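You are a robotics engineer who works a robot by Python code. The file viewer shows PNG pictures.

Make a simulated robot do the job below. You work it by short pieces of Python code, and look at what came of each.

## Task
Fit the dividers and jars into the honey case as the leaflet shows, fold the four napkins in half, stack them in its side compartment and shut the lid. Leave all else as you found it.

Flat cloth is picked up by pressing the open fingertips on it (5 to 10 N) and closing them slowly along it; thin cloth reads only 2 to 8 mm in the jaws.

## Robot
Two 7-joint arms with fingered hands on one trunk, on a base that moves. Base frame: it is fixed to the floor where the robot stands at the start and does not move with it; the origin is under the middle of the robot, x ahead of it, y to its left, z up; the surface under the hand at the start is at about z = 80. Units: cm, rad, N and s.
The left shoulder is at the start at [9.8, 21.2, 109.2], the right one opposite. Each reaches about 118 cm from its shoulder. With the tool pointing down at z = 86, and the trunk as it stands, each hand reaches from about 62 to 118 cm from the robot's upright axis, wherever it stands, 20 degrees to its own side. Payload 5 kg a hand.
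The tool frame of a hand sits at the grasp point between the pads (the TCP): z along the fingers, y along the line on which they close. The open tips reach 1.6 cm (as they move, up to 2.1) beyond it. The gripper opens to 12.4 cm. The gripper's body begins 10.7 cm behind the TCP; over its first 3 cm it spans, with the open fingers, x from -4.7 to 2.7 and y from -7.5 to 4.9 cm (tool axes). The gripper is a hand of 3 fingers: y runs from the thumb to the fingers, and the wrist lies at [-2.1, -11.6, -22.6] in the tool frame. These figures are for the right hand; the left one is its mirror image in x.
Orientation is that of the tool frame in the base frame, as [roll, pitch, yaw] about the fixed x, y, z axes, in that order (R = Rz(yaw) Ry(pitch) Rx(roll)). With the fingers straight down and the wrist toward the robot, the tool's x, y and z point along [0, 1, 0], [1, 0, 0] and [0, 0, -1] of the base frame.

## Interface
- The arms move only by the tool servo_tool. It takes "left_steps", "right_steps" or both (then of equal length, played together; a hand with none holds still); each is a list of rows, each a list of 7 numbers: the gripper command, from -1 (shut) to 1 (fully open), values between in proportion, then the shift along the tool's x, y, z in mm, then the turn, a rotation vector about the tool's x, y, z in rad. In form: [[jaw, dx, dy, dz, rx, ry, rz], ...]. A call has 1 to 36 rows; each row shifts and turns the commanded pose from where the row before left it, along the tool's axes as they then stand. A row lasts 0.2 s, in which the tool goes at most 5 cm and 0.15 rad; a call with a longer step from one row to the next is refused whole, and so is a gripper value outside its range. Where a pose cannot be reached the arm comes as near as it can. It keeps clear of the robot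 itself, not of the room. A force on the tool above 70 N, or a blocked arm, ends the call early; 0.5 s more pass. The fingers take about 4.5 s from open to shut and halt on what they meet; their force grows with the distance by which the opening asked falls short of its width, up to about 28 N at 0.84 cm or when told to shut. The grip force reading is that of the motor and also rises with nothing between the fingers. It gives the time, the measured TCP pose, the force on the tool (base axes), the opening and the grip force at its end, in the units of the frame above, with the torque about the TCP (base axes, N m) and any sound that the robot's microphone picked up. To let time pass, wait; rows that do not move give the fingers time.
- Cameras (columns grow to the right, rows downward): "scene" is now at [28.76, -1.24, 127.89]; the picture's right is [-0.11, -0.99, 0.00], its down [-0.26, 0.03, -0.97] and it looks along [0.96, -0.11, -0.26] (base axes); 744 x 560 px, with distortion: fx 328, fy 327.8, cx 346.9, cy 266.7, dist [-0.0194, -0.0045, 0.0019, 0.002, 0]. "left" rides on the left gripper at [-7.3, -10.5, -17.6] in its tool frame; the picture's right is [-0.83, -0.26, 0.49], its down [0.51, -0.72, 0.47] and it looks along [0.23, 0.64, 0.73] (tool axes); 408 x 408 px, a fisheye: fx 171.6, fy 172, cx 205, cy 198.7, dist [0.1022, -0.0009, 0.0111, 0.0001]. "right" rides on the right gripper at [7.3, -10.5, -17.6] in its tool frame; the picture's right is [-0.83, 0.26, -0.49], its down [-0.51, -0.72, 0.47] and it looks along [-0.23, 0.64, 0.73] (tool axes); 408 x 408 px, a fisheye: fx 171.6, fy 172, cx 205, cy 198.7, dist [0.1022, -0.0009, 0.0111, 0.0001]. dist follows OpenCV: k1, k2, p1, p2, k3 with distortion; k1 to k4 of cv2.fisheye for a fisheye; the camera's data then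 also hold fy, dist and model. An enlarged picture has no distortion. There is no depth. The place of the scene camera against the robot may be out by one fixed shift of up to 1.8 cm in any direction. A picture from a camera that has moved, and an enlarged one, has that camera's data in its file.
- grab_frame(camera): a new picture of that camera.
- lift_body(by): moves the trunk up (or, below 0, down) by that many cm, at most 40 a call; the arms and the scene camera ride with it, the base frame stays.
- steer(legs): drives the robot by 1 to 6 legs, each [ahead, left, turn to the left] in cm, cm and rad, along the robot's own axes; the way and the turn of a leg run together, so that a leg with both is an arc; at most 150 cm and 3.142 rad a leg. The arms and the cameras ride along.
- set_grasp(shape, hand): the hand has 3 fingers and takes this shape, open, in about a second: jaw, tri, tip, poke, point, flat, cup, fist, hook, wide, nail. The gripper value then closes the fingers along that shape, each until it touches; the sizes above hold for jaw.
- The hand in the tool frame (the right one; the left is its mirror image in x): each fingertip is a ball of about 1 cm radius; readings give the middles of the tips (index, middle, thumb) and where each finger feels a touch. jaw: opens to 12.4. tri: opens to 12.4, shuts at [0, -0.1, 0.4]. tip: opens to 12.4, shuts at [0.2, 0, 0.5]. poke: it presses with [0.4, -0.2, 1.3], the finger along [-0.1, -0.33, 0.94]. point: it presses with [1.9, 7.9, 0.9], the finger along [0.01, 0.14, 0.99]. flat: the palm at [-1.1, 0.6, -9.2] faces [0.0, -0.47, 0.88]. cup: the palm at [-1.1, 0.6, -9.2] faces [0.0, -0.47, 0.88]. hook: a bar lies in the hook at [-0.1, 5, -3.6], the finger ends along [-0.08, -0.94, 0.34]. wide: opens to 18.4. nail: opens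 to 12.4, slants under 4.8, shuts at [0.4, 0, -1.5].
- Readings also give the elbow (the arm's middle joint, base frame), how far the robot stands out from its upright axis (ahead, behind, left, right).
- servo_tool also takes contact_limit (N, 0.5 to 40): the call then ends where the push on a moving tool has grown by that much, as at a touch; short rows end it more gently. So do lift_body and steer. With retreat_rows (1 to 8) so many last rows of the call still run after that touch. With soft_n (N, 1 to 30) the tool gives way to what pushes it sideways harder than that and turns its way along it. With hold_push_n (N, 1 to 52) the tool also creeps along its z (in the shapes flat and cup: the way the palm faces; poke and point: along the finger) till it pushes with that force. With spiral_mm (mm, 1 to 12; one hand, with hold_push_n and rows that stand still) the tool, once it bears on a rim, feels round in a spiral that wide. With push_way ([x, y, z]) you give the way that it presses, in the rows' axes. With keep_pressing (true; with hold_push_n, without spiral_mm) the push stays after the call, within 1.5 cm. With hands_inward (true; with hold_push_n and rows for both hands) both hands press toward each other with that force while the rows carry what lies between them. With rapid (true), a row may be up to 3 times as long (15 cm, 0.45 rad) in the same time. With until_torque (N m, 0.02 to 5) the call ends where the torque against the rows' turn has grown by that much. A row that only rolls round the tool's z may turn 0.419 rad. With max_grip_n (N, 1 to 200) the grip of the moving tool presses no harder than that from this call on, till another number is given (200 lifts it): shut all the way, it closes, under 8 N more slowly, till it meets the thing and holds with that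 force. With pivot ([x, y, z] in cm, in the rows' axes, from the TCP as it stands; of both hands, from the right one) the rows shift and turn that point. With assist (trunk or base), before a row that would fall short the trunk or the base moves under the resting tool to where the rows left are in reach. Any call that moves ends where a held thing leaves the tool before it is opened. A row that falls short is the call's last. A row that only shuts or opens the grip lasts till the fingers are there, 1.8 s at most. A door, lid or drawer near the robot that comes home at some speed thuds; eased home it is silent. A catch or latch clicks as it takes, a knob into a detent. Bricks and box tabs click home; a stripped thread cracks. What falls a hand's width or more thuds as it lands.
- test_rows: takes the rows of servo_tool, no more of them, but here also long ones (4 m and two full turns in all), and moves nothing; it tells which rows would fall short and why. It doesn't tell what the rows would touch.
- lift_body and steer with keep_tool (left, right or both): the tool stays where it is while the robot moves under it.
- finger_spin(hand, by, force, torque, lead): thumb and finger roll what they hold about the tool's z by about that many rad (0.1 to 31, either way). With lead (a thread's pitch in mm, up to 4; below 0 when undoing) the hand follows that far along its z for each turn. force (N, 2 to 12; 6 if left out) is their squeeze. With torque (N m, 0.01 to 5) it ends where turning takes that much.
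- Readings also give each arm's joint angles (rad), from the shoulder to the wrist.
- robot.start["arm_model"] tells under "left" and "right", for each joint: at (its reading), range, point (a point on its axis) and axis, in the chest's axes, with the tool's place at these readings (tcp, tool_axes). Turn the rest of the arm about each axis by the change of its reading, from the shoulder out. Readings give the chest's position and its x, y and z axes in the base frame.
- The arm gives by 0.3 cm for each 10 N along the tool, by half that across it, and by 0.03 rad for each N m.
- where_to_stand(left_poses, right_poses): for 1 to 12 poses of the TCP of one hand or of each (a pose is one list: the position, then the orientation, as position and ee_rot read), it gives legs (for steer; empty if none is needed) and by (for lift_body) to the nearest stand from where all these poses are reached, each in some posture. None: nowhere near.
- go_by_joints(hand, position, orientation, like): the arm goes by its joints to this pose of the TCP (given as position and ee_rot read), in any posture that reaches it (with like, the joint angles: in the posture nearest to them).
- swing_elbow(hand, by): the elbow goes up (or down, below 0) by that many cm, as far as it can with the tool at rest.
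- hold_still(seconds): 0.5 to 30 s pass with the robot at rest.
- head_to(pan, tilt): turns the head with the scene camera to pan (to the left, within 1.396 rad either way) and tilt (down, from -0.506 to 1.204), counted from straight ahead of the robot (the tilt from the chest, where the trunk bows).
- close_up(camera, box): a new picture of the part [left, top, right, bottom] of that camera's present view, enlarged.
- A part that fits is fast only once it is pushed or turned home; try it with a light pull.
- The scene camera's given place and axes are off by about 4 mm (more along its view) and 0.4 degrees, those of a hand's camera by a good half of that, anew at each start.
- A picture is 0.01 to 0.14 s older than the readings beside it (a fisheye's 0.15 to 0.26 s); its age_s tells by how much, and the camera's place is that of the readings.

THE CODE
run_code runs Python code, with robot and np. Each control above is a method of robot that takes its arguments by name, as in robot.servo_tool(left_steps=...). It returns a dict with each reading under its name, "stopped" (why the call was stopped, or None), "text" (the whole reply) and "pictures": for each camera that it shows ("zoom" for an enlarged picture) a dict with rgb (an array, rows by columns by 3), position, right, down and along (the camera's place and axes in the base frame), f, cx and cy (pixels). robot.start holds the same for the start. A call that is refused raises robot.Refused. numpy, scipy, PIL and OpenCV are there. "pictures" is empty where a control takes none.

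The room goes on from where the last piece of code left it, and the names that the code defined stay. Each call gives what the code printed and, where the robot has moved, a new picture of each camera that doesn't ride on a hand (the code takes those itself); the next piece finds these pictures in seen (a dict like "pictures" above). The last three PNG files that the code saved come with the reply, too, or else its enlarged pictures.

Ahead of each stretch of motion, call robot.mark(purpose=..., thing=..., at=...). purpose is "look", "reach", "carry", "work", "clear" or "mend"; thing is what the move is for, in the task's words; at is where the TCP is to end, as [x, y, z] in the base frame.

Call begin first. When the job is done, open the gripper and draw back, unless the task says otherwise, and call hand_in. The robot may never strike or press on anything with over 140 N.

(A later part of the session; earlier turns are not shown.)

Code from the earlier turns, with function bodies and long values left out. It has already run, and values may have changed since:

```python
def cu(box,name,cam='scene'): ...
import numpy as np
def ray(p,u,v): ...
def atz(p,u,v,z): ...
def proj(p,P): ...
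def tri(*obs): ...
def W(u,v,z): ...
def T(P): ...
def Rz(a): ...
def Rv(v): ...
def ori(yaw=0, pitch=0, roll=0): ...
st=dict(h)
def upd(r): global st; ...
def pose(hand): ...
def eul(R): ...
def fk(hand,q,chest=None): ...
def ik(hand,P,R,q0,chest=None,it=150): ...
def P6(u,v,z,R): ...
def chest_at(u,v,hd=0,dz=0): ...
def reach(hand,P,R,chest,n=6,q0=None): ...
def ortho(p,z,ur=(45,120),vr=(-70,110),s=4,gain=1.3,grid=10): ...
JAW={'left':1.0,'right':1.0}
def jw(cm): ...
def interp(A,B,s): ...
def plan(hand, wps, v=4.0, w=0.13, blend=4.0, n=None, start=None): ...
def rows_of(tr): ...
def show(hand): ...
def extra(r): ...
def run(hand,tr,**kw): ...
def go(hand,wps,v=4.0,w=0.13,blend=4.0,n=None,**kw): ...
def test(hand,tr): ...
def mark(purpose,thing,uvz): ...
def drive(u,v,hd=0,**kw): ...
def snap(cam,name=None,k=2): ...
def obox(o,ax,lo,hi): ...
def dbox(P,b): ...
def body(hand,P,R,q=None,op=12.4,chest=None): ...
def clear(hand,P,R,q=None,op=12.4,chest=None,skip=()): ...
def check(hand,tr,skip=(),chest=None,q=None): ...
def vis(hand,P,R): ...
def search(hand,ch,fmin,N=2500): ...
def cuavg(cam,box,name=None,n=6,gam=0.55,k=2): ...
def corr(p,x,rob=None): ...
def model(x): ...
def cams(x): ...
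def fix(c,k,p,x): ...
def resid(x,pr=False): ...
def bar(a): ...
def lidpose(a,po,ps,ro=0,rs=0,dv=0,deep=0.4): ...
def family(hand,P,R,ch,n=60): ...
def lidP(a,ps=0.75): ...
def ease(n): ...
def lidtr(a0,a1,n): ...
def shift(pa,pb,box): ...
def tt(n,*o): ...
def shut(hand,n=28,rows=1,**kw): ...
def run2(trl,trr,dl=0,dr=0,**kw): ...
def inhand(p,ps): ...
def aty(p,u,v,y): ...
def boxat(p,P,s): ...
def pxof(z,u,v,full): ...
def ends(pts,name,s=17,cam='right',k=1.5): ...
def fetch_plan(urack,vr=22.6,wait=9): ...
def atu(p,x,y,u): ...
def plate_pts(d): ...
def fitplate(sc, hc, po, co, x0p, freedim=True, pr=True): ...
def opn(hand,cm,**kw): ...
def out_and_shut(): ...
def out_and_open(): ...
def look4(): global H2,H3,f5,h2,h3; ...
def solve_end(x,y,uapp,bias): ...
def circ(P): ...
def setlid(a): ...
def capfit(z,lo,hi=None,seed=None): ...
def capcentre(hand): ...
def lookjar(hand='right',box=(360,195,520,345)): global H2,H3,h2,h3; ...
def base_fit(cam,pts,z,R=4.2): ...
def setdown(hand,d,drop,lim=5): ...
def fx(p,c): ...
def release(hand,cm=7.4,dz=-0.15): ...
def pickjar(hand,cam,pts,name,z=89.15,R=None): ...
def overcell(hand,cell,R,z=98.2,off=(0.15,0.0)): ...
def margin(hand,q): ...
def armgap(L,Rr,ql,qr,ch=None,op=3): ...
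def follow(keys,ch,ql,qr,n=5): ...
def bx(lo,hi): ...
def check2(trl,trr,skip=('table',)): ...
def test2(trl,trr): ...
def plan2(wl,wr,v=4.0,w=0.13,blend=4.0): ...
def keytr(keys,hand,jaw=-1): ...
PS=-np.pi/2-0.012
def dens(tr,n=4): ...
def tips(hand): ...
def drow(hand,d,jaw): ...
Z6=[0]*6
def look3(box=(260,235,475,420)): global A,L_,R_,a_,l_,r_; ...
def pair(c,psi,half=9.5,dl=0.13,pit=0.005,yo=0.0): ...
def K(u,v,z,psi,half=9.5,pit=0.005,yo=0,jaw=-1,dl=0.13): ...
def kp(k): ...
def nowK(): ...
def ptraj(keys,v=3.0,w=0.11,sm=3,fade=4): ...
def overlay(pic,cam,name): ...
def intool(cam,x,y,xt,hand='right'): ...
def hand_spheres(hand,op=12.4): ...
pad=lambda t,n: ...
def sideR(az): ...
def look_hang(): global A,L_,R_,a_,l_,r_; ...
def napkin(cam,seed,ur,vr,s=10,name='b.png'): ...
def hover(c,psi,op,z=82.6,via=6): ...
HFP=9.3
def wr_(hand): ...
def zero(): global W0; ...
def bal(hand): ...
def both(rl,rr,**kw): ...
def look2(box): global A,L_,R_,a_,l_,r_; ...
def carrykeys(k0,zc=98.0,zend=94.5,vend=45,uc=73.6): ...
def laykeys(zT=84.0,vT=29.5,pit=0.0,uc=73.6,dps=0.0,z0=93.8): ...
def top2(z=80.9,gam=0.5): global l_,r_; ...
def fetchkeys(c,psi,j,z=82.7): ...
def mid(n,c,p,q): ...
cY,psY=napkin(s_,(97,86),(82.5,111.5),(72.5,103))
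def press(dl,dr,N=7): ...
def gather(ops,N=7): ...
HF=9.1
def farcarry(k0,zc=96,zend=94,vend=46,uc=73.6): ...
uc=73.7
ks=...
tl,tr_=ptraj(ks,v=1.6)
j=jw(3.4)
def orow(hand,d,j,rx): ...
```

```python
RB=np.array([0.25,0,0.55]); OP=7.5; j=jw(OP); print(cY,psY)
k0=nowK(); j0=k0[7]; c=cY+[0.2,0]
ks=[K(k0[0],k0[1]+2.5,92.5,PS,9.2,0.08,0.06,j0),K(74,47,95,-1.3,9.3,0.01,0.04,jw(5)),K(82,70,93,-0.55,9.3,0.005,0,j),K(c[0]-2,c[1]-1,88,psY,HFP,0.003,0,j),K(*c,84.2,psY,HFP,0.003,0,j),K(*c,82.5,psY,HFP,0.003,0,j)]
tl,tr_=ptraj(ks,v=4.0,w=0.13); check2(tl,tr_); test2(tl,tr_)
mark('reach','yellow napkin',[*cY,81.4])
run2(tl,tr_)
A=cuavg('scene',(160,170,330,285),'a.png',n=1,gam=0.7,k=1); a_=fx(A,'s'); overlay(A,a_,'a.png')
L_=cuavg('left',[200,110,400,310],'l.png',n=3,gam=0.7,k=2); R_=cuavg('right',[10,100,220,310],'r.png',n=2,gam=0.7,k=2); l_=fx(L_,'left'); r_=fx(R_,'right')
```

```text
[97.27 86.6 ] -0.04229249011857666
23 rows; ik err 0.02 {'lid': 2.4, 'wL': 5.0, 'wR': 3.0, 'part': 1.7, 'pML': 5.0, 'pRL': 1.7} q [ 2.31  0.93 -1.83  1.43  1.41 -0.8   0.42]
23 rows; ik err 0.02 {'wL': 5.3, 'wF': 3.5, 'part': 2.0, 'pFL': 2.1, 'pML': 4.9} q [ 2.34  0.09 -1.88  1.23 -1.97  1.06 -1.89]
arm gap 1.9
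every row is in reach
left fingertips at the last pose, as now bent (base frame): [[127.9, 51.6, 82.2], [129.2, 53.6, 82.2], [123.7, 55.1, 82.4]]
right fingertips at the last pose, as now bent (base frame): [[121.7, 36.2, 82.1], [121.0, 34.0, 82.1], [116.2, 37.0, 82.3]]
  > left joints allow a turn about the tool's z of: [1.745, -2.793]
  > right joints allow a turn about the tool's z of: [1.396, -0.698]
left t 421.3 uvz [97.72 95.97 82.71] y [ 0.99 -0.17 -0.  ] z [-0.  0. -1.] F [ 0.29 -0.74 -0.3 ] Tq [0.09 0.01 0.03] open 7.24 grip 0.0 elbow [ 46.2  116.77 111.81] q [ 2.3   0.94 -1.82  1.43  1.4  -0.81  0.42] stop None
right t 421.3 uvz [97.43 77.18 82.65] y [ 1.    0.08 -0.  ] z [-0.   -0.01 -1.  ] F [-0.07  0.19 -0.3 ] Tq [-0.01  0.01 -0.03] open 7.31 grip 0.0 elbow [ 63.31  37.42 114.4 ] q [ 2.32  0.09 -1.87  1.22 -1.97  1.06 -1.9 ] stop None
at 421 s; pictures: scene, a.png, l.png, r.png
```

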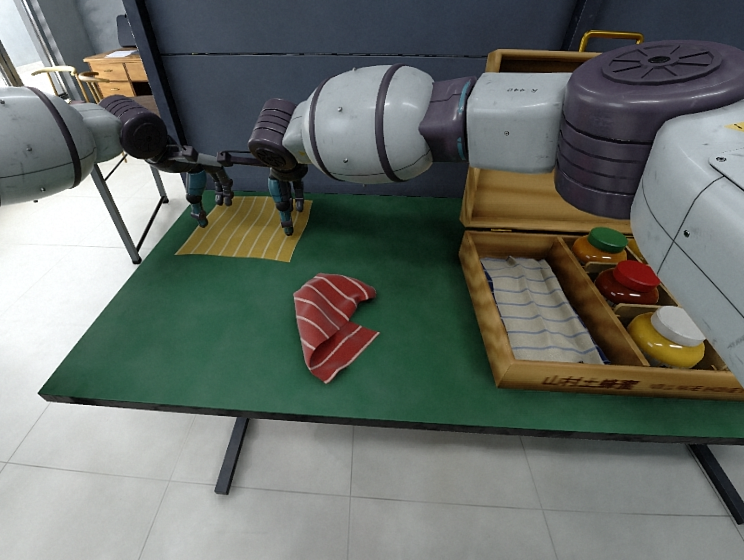

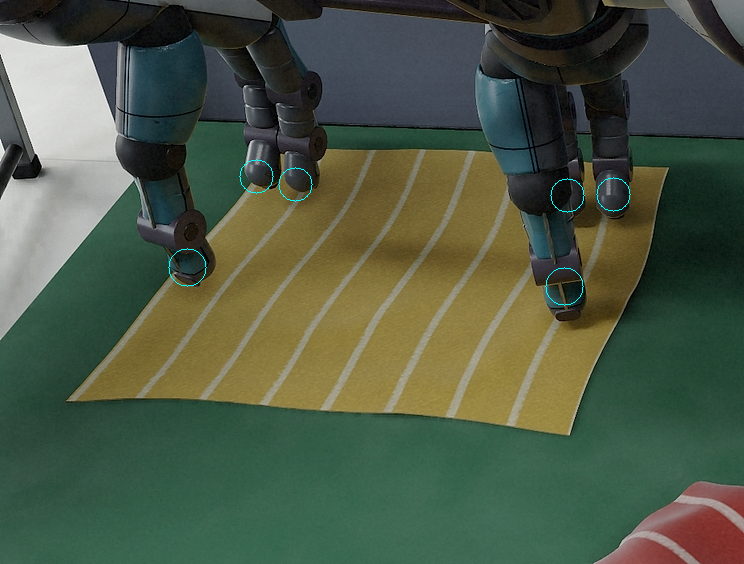

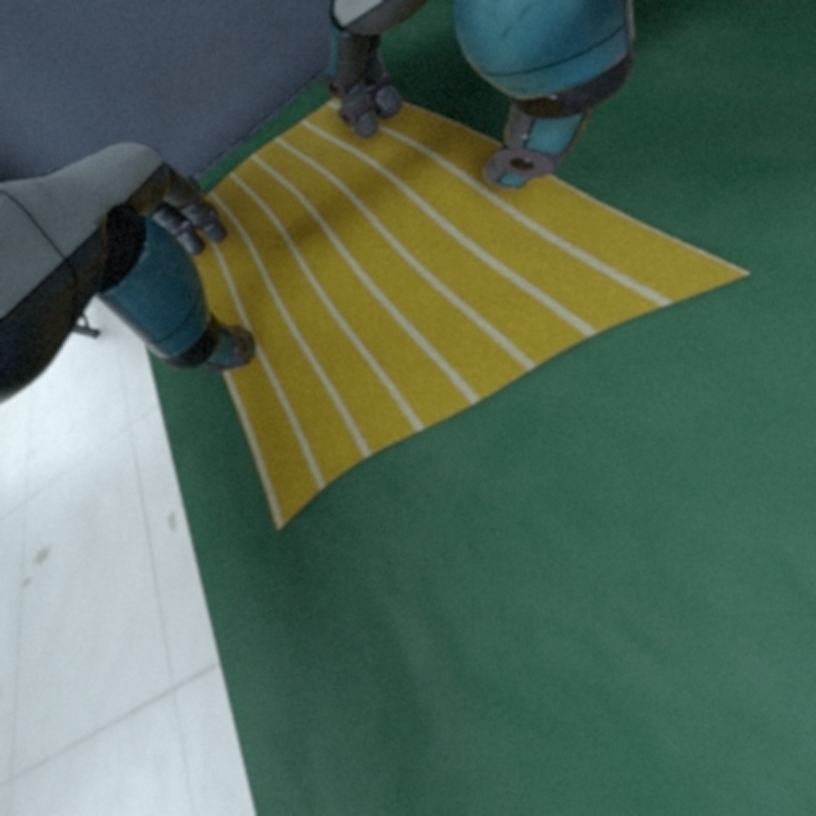

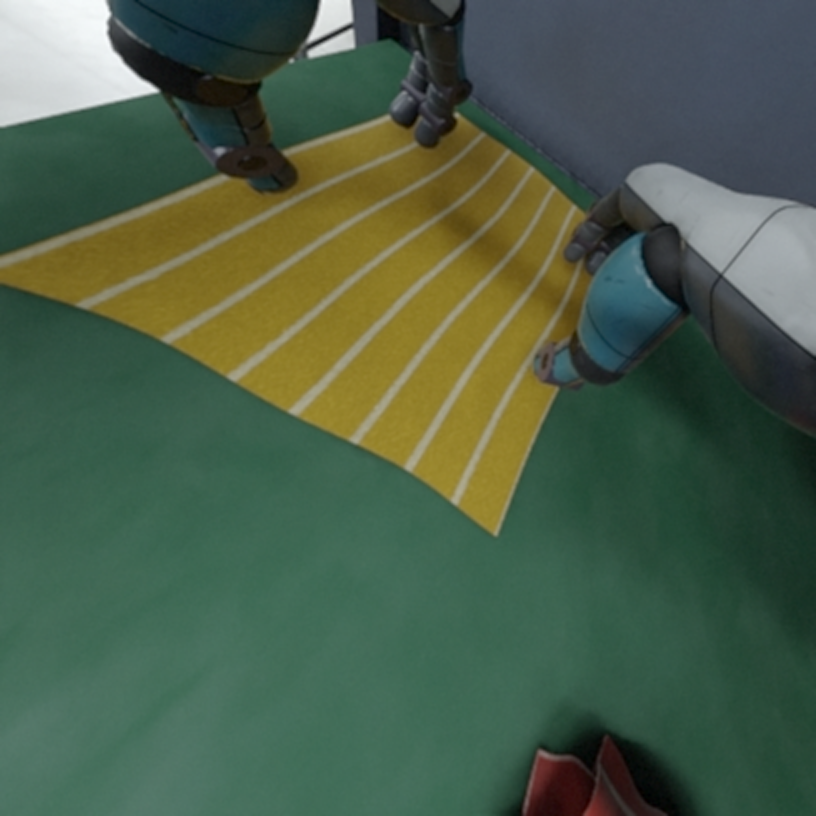

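```python
def press(dl,dr,N=9,aim=-0.1):
    zero(); j=JAW['left']
    both([drow('left',dl,j)]+[[j]+Z6]*4,[drow('right',dr,j)]+[[j]+Z6]*4,hold_push_n=N)
    half=(st['left_opening']/2+1.2)/100
    def frac():
        b=[bal('left'),bal('right')]; print('balance',np.round(b,2)); return b,[t/max(f*half,0.1) for f,t in b]
    b,fr=frac()
    if max(abs(x-aim) for x in fr)>0.35:
        a=[float(np.clip(0.028*(t-aim*f*half)*(1.4 if abs(x)>0.9 else 1),-0.02,0.02)) for (f,t),x in zip(b,fr)]; print('level',a)
        both([[j,0,0,0,a[0],0,0]]+[[j]+Z6]*2,[[j,0,0,0,a[1],0,0]]+[[j]+Z6]*2,hold_push_n=N); b,fr=frac()
    return fr
mark('work','yellow napkin',[*cY,81.3])
fr=press((-0.2,0,-1.0),(-0.2,0,-0.5)); print(fr)
if max(abs(x+0.1) for x in fr)<0.5:
    rows=[[-1]+Z6]*2
    both(rows,rows,hold_push_n=9,max_grip_n=14); print(bal('left'),bal('right'),st['left_fingertips'],st['right_fingertips'])
look2((160,170,330,285))
```

```text
> left_mean force: [0.42, -0.13, 6.21]
  > left_touch: [-, -, [-0.52, -5.3, 1.57]]
  > right_mean force: [-0.38, -0.41, 7.28]
  > right_touch: [-, -, [0.49, -5.39, 1.48]]
  > left joints allow a turn about the tool's z of: [1.745, -1.745]
  > right joints allow a turn about the tool's z of: [1.396, -0.698]
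left t 422.8 uvz [97.53 95.91 81.2 ] y [ 0.99 -0.17  0.  ] z [ 0.    0.01 -1.  ] F [0.27 0.96 8.6 ] Tq [ 0.2  -0.08  0.12] open 7.45 grip 0.1 elbow [ 46.24 116.75 111.01] q [ 2.28  0.94 -1.82  1.43  1.38 -0.79  0.43] stop None
right t 422.8 uvz [97.2  77.13 81.84] y [1.   0.08 0.01] z [ 0.01 -0.   -1.  ] F [-0.36 -0.46  9.1 ] Tq [-0.03 -0.25 -0.02] open 7.38 grip 0.1 elbow [ 63.35  37.31 113.9 ] q [ 2.31  0.09 -1.88  1.23 -2.    1.06 -1.88] stop None
balance [[ 8.89 -0.08]
 [ 9.4  -0.26]]
level [-0.0009810751405838283, -0.005877930388320387]
  > left_mean force: [1.19, 0.22, 8.78]
  > left_touch: [-, -, [-0.5, -5.4, 1.62]]
  > right_mean force: [-0.1, -1.31, 8.94]
  > right_touch: [-, -, [0.51, -5.29, 1.53]]
  > left joints allow a turn about the tool's z of: [1.745, -1.745]
  > right joints allow a turn about the tool's z of: [1.396, -0.698]
left t 423.9 uvz [97.48 95.93 81.2 ] y [ 0.99 -0.17  0.  ] z [ 0.    0.01 -1.  ] F [0.75 0.83 8.6 ] Tq [ 0.23 -0.03  0.15] open 7.48 grip 0.1 elbow [ 46.24 116.75 111.01] q [ 2.28  0.94 -1.82  1.43  1.38 -0.79  0.44] stop None
right t 423.9 uvz [97.17 77.14 81.87] y [1.   0.09 0.01] z [ 0.01 -0.01 -1.  ] F [ 0.29 -0.74  8.9 ] Tq [-0.04 -0.01  0.  ] open 7.07 grip 2.4 elbow [ 63.35  37.31 113.9 ] q [ 2.31  0.09 -1.88  1.23 -2.    1.05 -1.88] stop None
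balance [[ 8.89 -0.02]
 [ 9.19 -0.  ]]
[np.float64(-0.035887282607815645), np.float64(-0.006450966876184793)]
  > left_mean force: [-1.49, 0.12, 7.66]
  > right_mean force: [4.12, -1.83, 9.36]
  > left joints allow a turn about the tool's z of: [1.745, -1.92]
  > right joints allow a turn about the tool's z of: [1.396, -0.698]
left t 427.0 uvz [97.53 95.86 81.05] y [ 0.98 -0.17  0.  ] z [ 0.  0. -1.] F [ 2.52 -0.41  5.8 ] Tq [ 0.13 -0.22  0.05] open 4.25 grip 13.8 elbow [ 46.24 116.75 110.91] q [ 2.27  0.94 -1.82  1.43  1.38 -0.79  0.43] stop None
right t 427.0 uvz [97.39 77.1  81.75] y [1.   0.08 0.02] z [ 0.02 -0.   -1.  ] F [ 3.26 -0.65 10.8 ] Tq [ 0.13 -0.16 -0.06] open 0.88 grip 14.5 elbow [ 63.29  37.18 113.88] q [ 2.31  0.09 -1.88  1.23 -2.    1.05 -1.87] stop None
(np.float64(6.0929154713495315), np.float64(-0.18791157052719717)) (np.float64(11.045647469604578), np.float64(-0.12634167480344363)) [[-0.89, 2.3, 0.34], [1.58, 3.47, 0.39], [-0.09, -1.95, 0.09]] [[0.84, 1.12, 0.35], [-1.64, 0.96, 0.24], [0.18, -0.74, 0.18]]
at 428 s; pictures: scene, a.png, l.png, r.png
```

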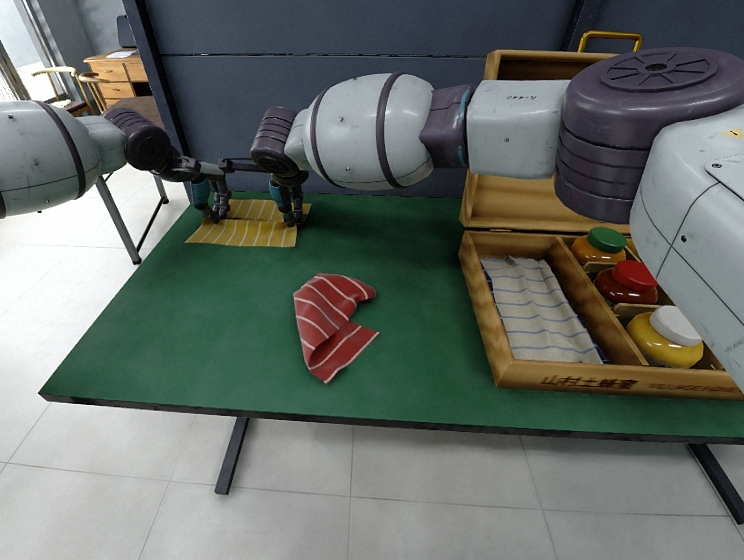

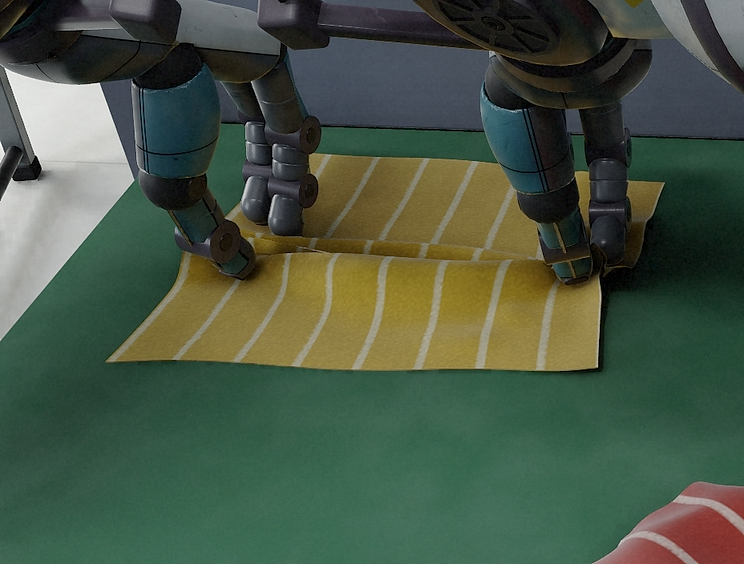

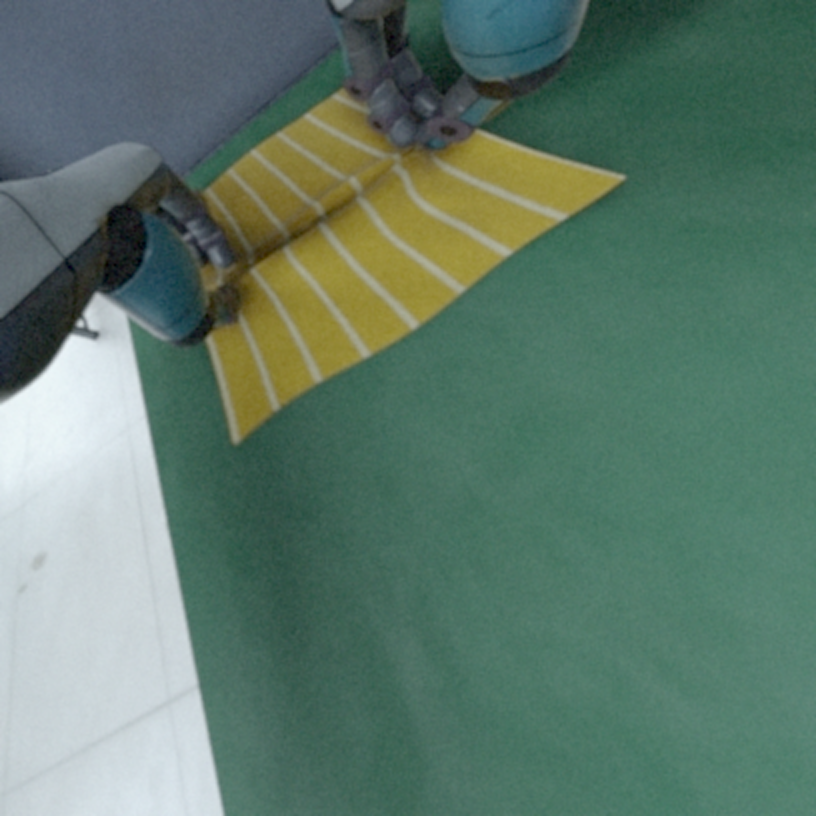

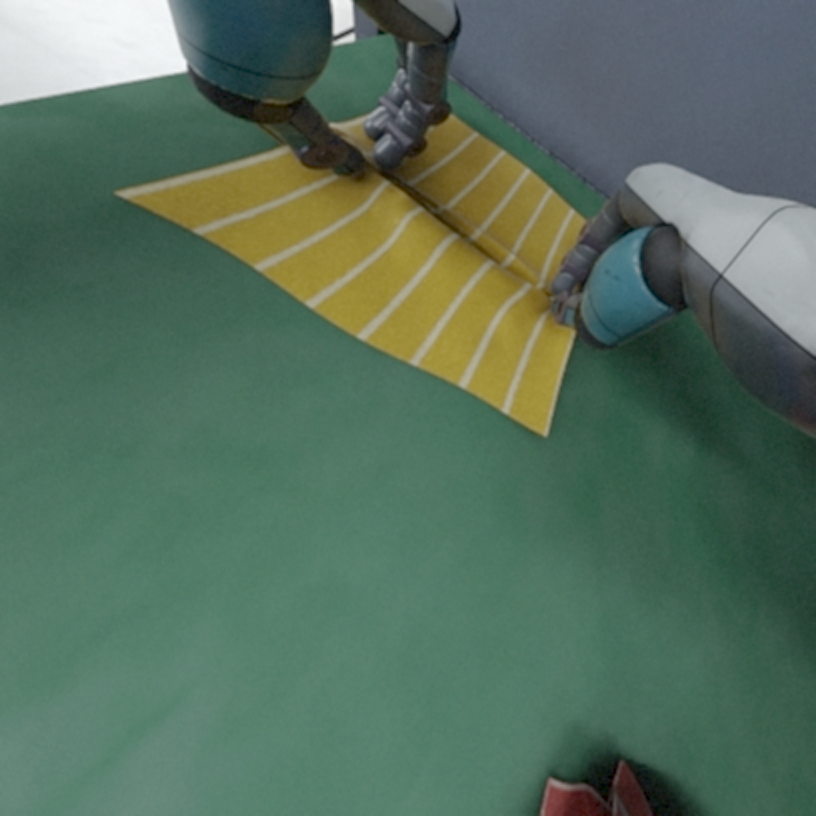

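```python
r=both([[-1,0,0,0,0,0,0],[-1]+Z6],[[-1,0,0,-1.5,0,0,0],[-1]+Z6],hold_push_n=4,max_grip_n=22)
print(st['left_fingertips'],st['right_fingertips'])
look2((160,170,330,285))
```

```text
> left_touch: [[-1.24, 1.01, 1.5], -, -]
  > left joints allow a turn about the tool's z of: [1.745, -1.745]
  > right joints allow a turn about the tool's z of: [1.396, -0.698]
left t 428.9 uvz [97.52 95.83 81.06] y [ 0.99 -0.17  0.  ] z [ 0.01  0.   -1.  ] F [ 0.55 -1.4   5.4 ] Tq [ 0.07 -0.07  0.09] open 1.36 grip 22.1 elbow [ 46.2  116.87 110.9 ] q [ 2.27  0.94 -1.81  1.44  1.38 -0.79  0.43] stop None
right t 428.9 uvz [97.21 77.15 81.91] y [1.   0.09 0.01] z [ 0.01 -0.   -1.  ] F [1.47 0.36 5.4 ] Tq [ 0.08 -0.03  0.01] open 0.14 grip 21.7 elbow [ 63.29  37.17 113.99] q [ 2.31  0.09 -1.88  1.23 -2.    1.05 -1.88] stop None
[[-0.8, 1.07, 0.31], [1.5, 1.41, 0.18], [-0.09, -0.56, 0.01]] [[0.87, 0.8, 0.41], [-1.59, 0.57, 0.35], [0.09, -0.66, 0.1]]
at 429 s; pictures: scene, a.png, l.png, r.png
```

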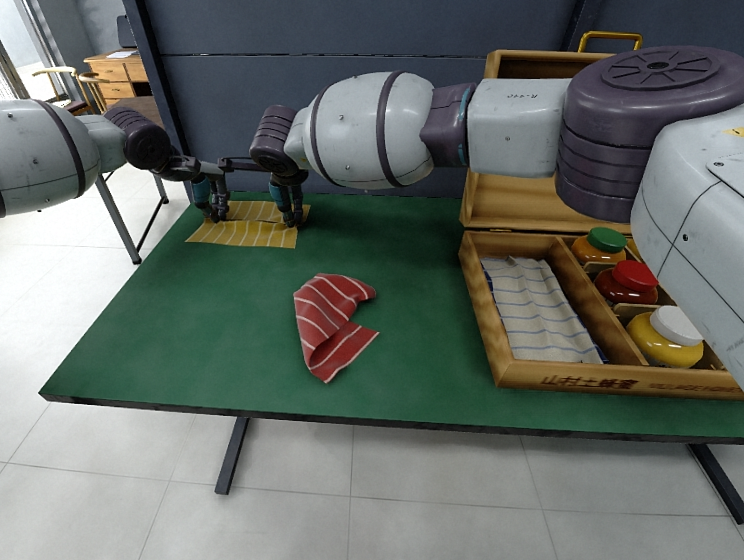

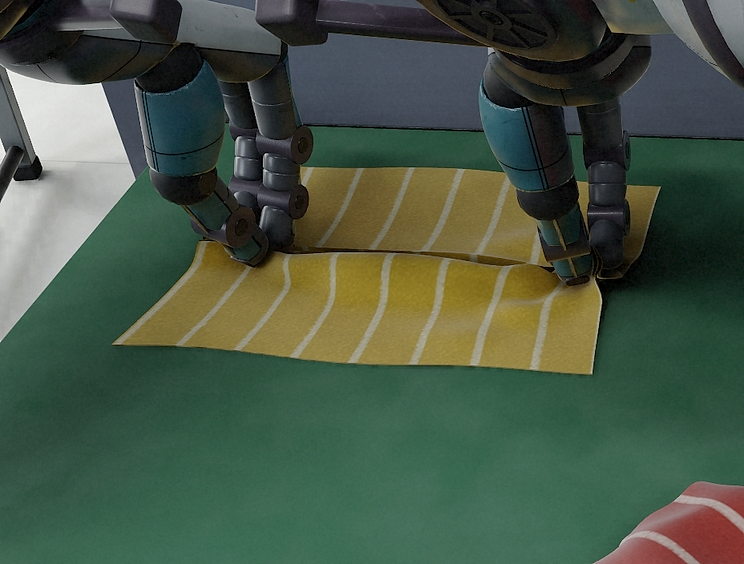

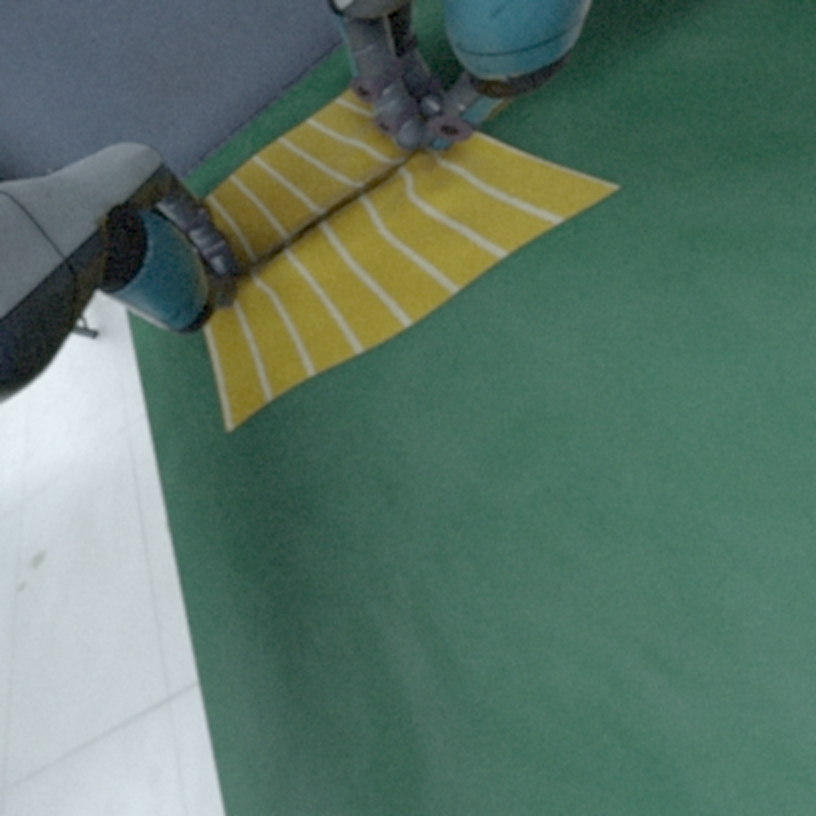

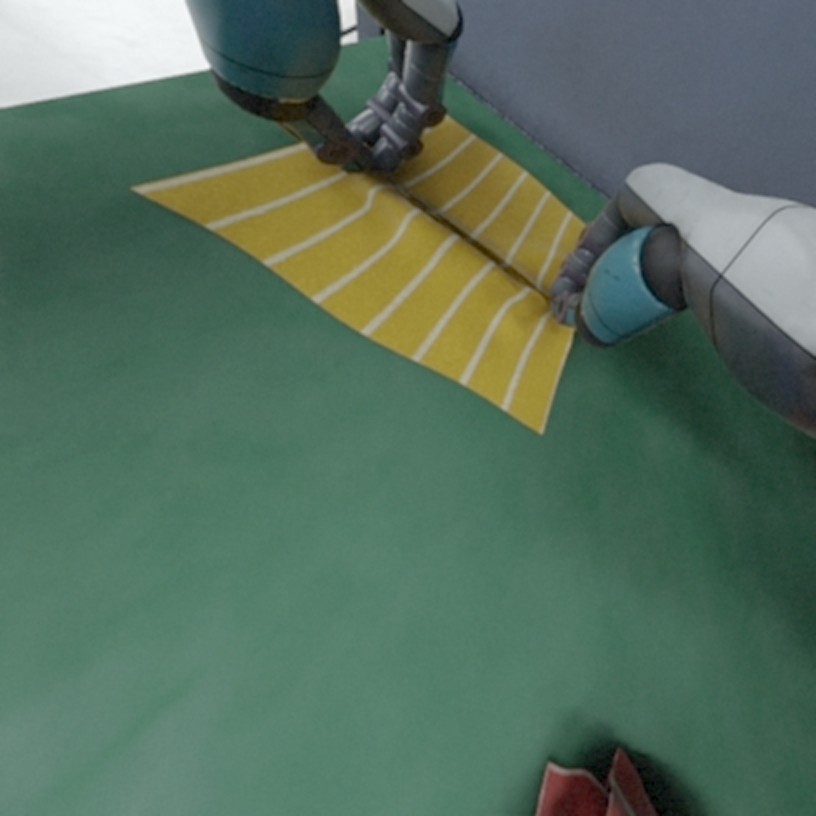

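```python
rows=[[-1,0,0,-d,0,0,0] for d in(3,6,10,13,13,11,7,3)]
both(rows,rows); print(st['left_fingertips'],st['right_fingertips'])
look2((160,160,330,285))
```

```text
> left joints allow a turn about the tool's z of: [1.745, -1.571]
  > right joints allow a turn about the tool's z of: [1.396, -0.698]
left t 431.4 uvz [97.48 95.96 87.28] y [ 0.99 -0.17 -0.  ] z [ 0.  0. -1.] F [ 0.12 -1.13 -0.1 ] Tq [0.16 0.02 0.07] open 0.37 grip 22.2 elbow [ 45.7  117.1  113.09] q [ 2.35  0.95 -1.78  1.45  1.43 -0.88  0.4 ] stop None
right t 431.4 uvz [97.19 77.18 88.17] y [1.   0.09 0.  ] z [ 0.01 -0.   -1.  ] F [-0.15 -0.17  0.  ] Tq [ 0.06 -0.01 -0.01] open 0.0 grip 22.4 elbow [ 62.91  36.73 117.09] q [ 2.38  0.1  -1.83  1.24 -1.93  1.11 -1.93] stop None
[[-1.0, 0.83, 0.35], [1.47, 1.04, 0.23], [-0.08, -0.15, 0.01]] [[0.92, 0.52, 0.48], [-1.66, 0.53, 0.39], [-0.13, -0.45, 0.13]]
at 433 s; pictures: scene, a.png, l.png, r.png
```

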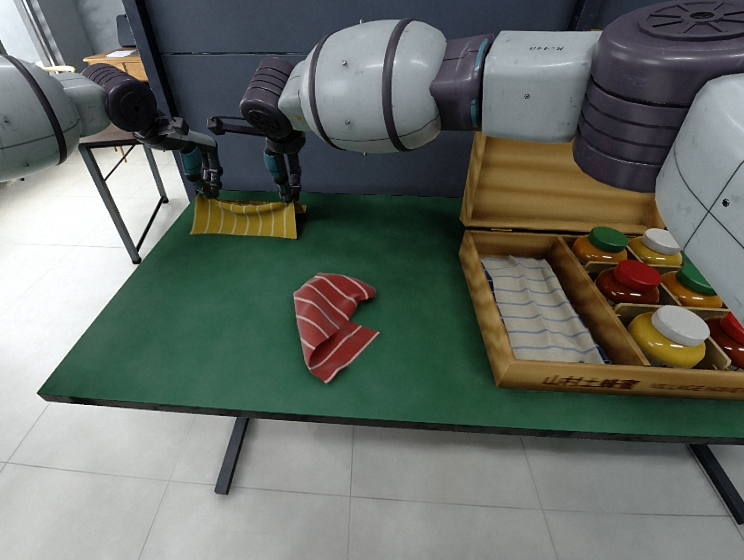

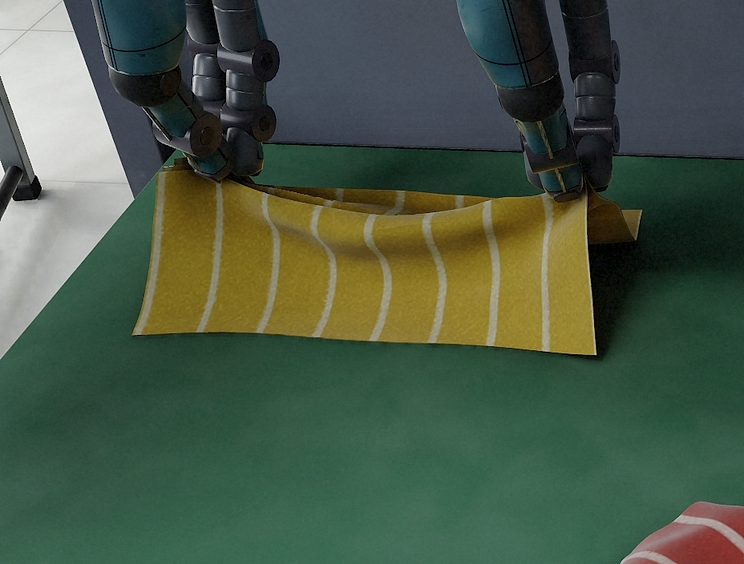

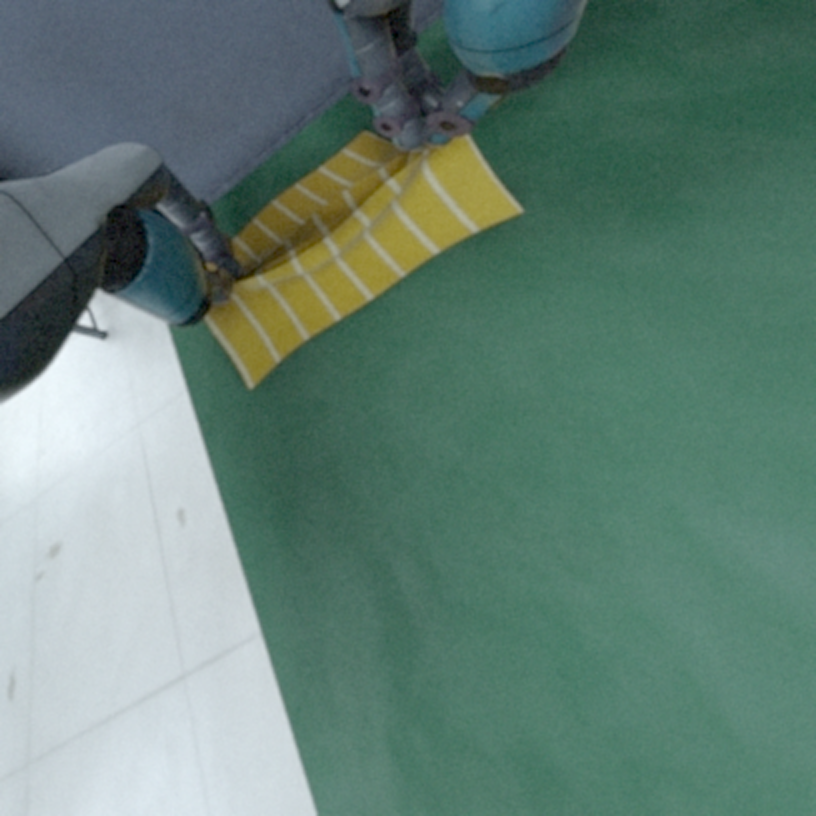

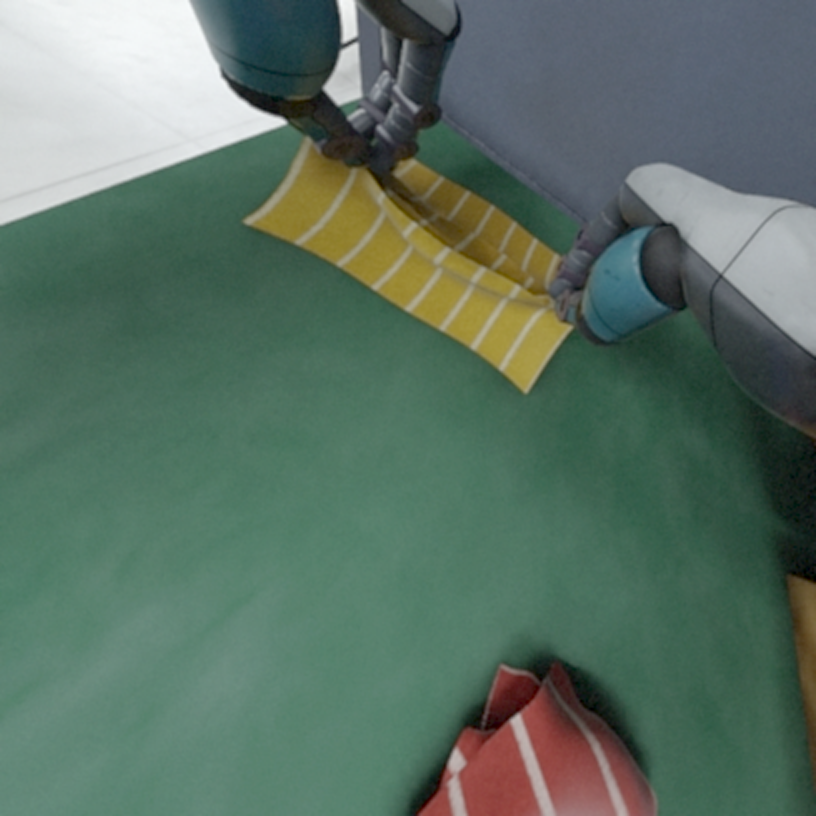

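```python
print(nowK())
```

```text
[97.21 86.57 87.45 -0.03  9.39  0.   -0.01 -1.    0.13]
at 433 s; pictures: none, as the robot has not moved
```

```python
RB=np.array([0,0,0.6]); LB=np.zeros(3); HF=9.1
tl,tr_=ptraj(farcarry(nowK()),v=3.2,w=0.12); print(len(tl)); check2(tl,tr_)
mark('carry','yellow napkin',(73.6,46,94))
run2(tl,tr_,max_grip_n=18); look2((380,190,620,400))
```

```text
23
22 rows; ik err 0.01 {} q [ 2.27  0.37 -1.53  1.43  2.01 -1.1  -0.65]
22 rows; ik err 0.03 {} q [ 2.66  0.58 -1.89  2.18 -1.45  1.95 -0.28]
arm gap 1.9
  > left joints allow a turn about the tool's z of: [2.269, -0.873]
  > right joints allow a turn about the tool's z of: [3.665, -2.269]
left t 437.6 uvz [82.82 45.8  93.94] y [-0.06 -1.    0.  ] z [-0. -0. -1.] F [-0.1  -1.11  0.1 ] Tq [ 0.19 -0.01 -0.02] open 0.0 grip 18.2 elbow [ 61.06  94.02 112.61] q [ 2.26  0.36 -1.52  1.43  1.99 -1.11 -0.64] stop None
right t 437.6 uvz [64.4  46.22 94.48] y [ 0.2  -0.98  0.  ] z [-0. -0. -1.] F [ 0.02 -0.32  0.  ] Tq [0.06 0.03 0.02] open 0.0 grip 18.4 elbow [ 53.63  14.72 127.28] q [ 2.66  0.58 -1.9   2.17 -1.44  1.94 -0.28] stop None
at 439 s; pictures: scene, a.png, l.png, r.png
```

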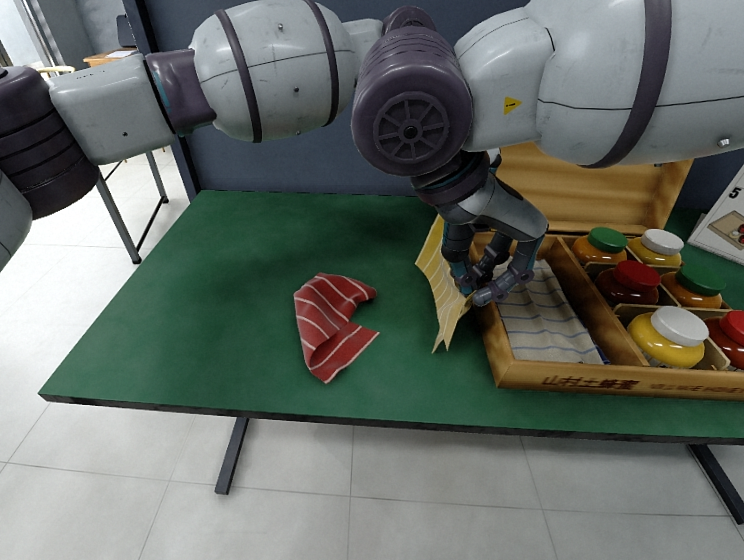

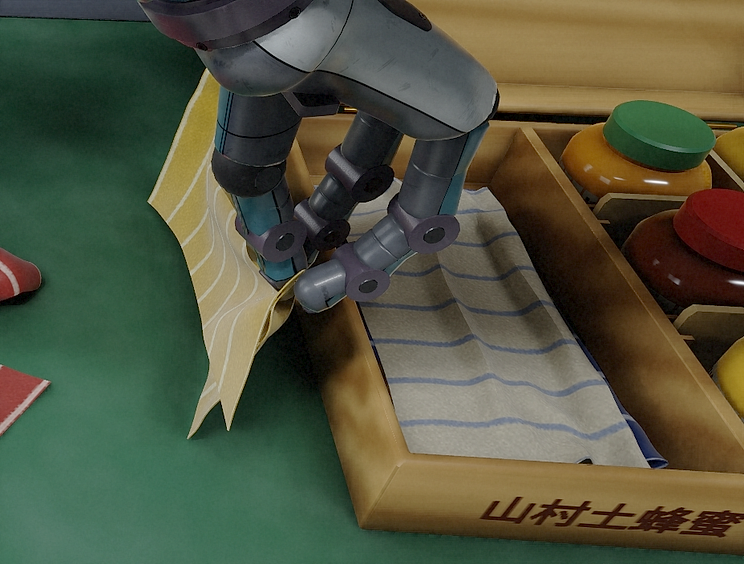

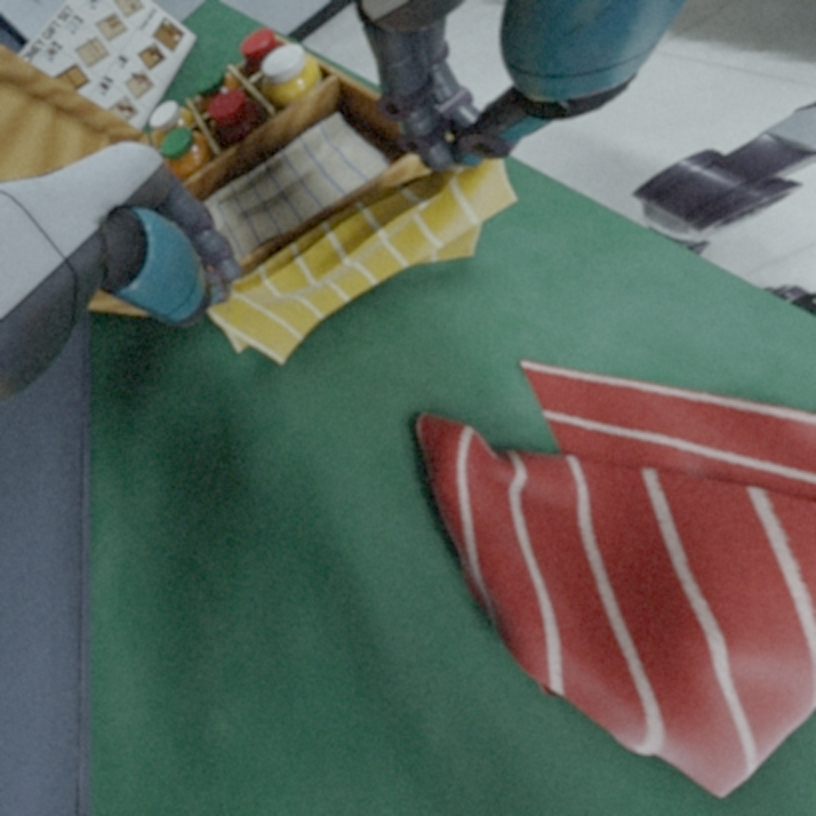

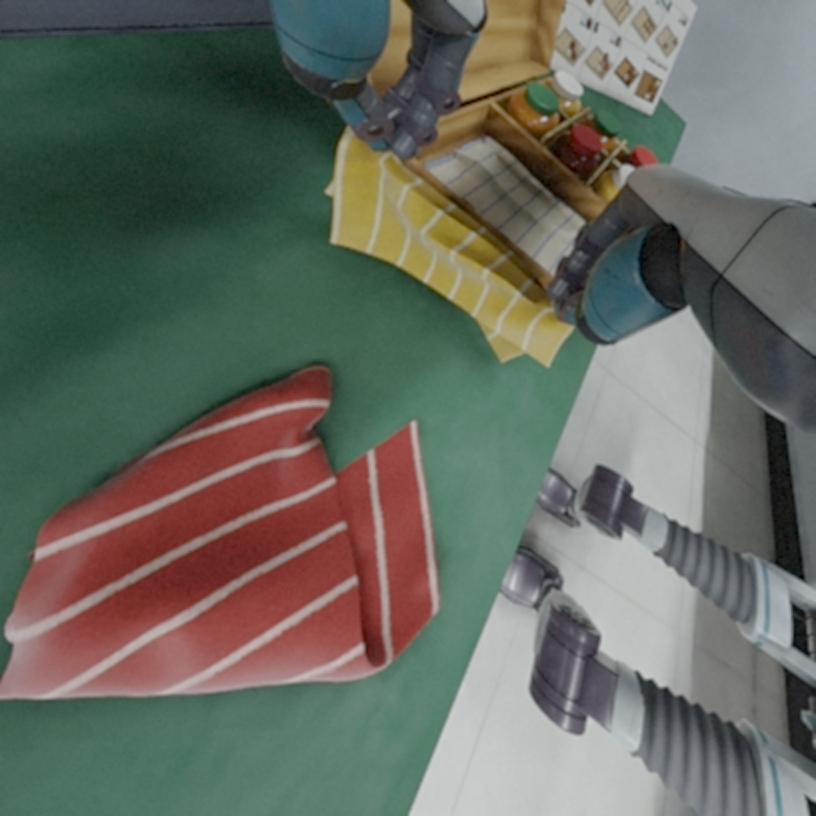

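```python
tt('A near',(a_,228,432),(l_,516,203),(r_,548,366))
tt('B near',(a_,188,438),(l_,472,256),(r_,502,362))
tt('A far',(a_,149,203),(l_,284,362),(r_,331,241))
tt('B far',(l_,238,352),(r_,326,192))
```

```text
A near [60.25 48.29 85.29] [0.38, 0.65, 0.28]
B near [63.45 49.   79.96] [0.37, 0.61, 0.26]
A far [84.56 49.44 80.05] [0.58, 0.62, 0.13]
B far [87.9  47.28 82.73] [0.43, 0.43]
at 439 s; pictures: none, as the robot has not moved
```

```python
ks=[K(73.6,46,100,PS,HF,0.005,0.08),K(73.5,43.5,101.6,PS,HF,0.005,0.08),K(73.4,35.2,101.6,PS,HF,0.02,0.08),K(73.3,35.2,97.3,PS,HF,0.04,0.08)]
tl,tr_=ptraj(ks,v=2.2,w=0.1); print(len(tl)); check2(tl,tr_)
mark('carry','yellow napkin',(73.4,29,85))
run2(tl,tr_,max_grip_n=20); look2((440,190,680,400))
```

```text
12
11 rows; ik err 0.03 {} q [ 2.29  0.18 -1.5   1.29  2.   -1.09 -0.59]
11 rows; ik err 0.01 {} q [ 2.78  0.81 -1.97  2.24 -1.52  1.98 -0.48]
arm gap 2.0
  > left joints allow a turn about the tool's z of: [1.396, -0.873]
  > right joints allow a turn about the tool's z of: [3.84, -2.094]
left t 442.1 uvz [82.33 35.22 97.26] y [-0.06 -1.    0.04] z [-0.   -0.04 -1.  ] F [ 0.05 -0.95 -0.5 ] Tq [ 0.11  0.03 -0.02] open 0.0 grip 19.8 elbow [ 62.78  85.31 114.49] q [ 2.3   0.18 -1.51  1.29  2.01 -1.09 -0.59] stop None
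right t 442.1 uvz [64.28 35.28 97.92] y [ 0.2  -0.98  0.04] z [ 0.   -0.04 -1.  ] F [-0.32 -0.56  0.2 ] Tq [ 0.12 -0.03  0.05] open 0.0 grip 19.9 elbow [ 46.13   5.62 127.61] q [ 2.78  0.81 -1.96  2.24 -1.52  1.99 -0.48] stop None
at 442 s; pictures: scene, a.png, l.png, r.png
```

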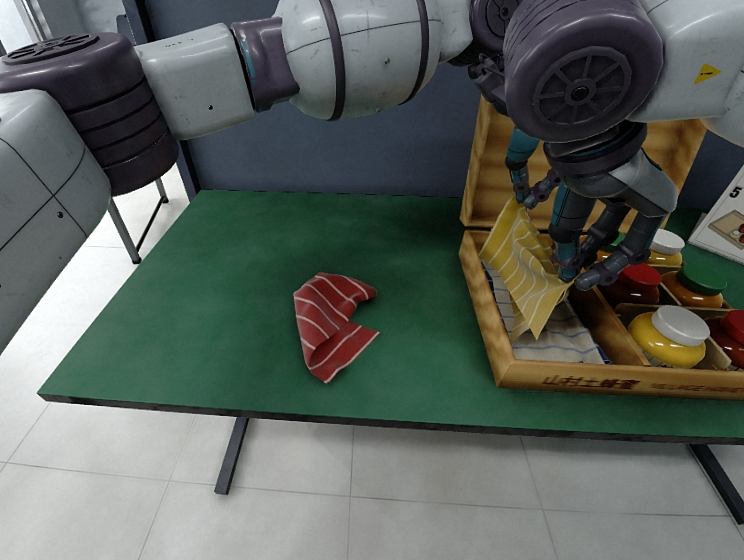

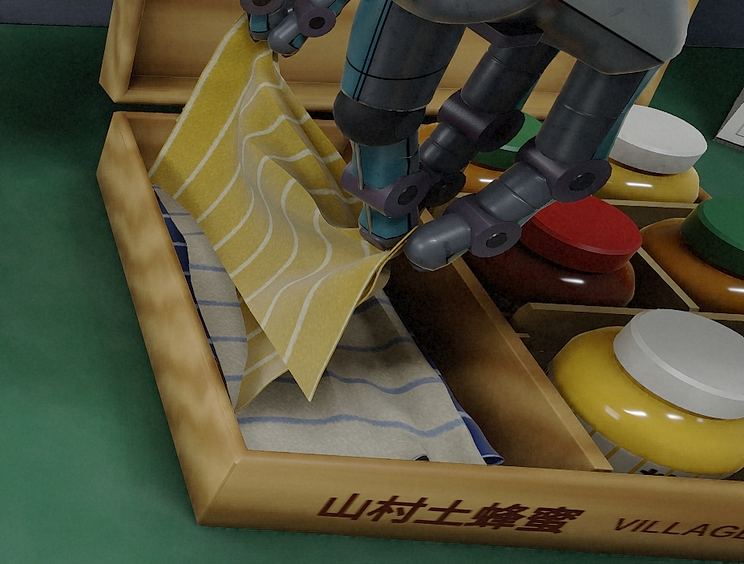

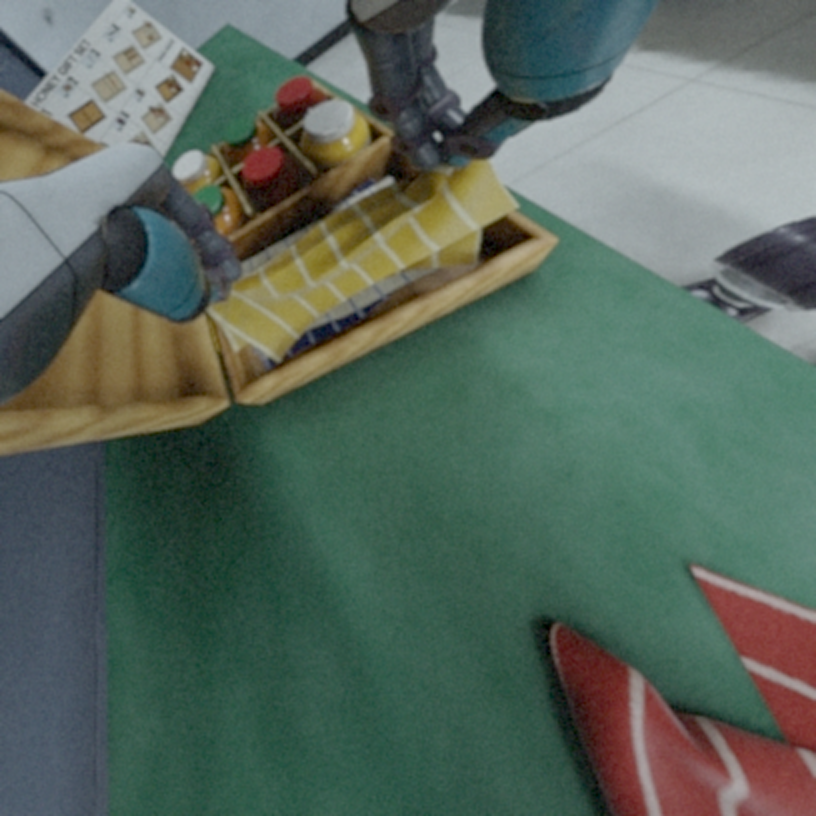

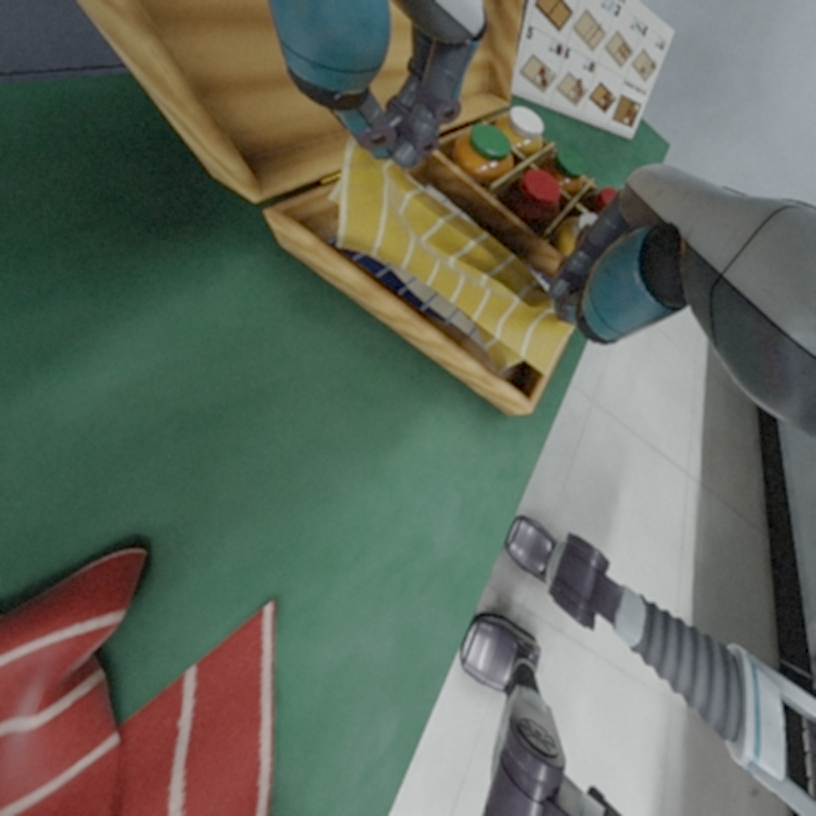

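```python
tt('A near',(a_,309,402),(l_,519,206),(r_,545,372))
tt('B near',(a_,236,416),(l_,478,266),(r_,501,372))
tt('A far',(a_,148,178),(l_,279,361),(r_,339,247))
tt('B far',(l_,237,352),(r_,331,197))
```

```text
A near [60.08 37.72 88.98] [0.63, 0.75, 0.2]
B near [63.07 38.59 83.53] [0.73, 1.04, 0.33]
A far [84.07 38.14 83.49] [0.43, 0.67, 0.29]
B far [87.54 36.03 85.86] [0.59, 0.59]
at 442 s; pictures: none, as the robot has not moved
```

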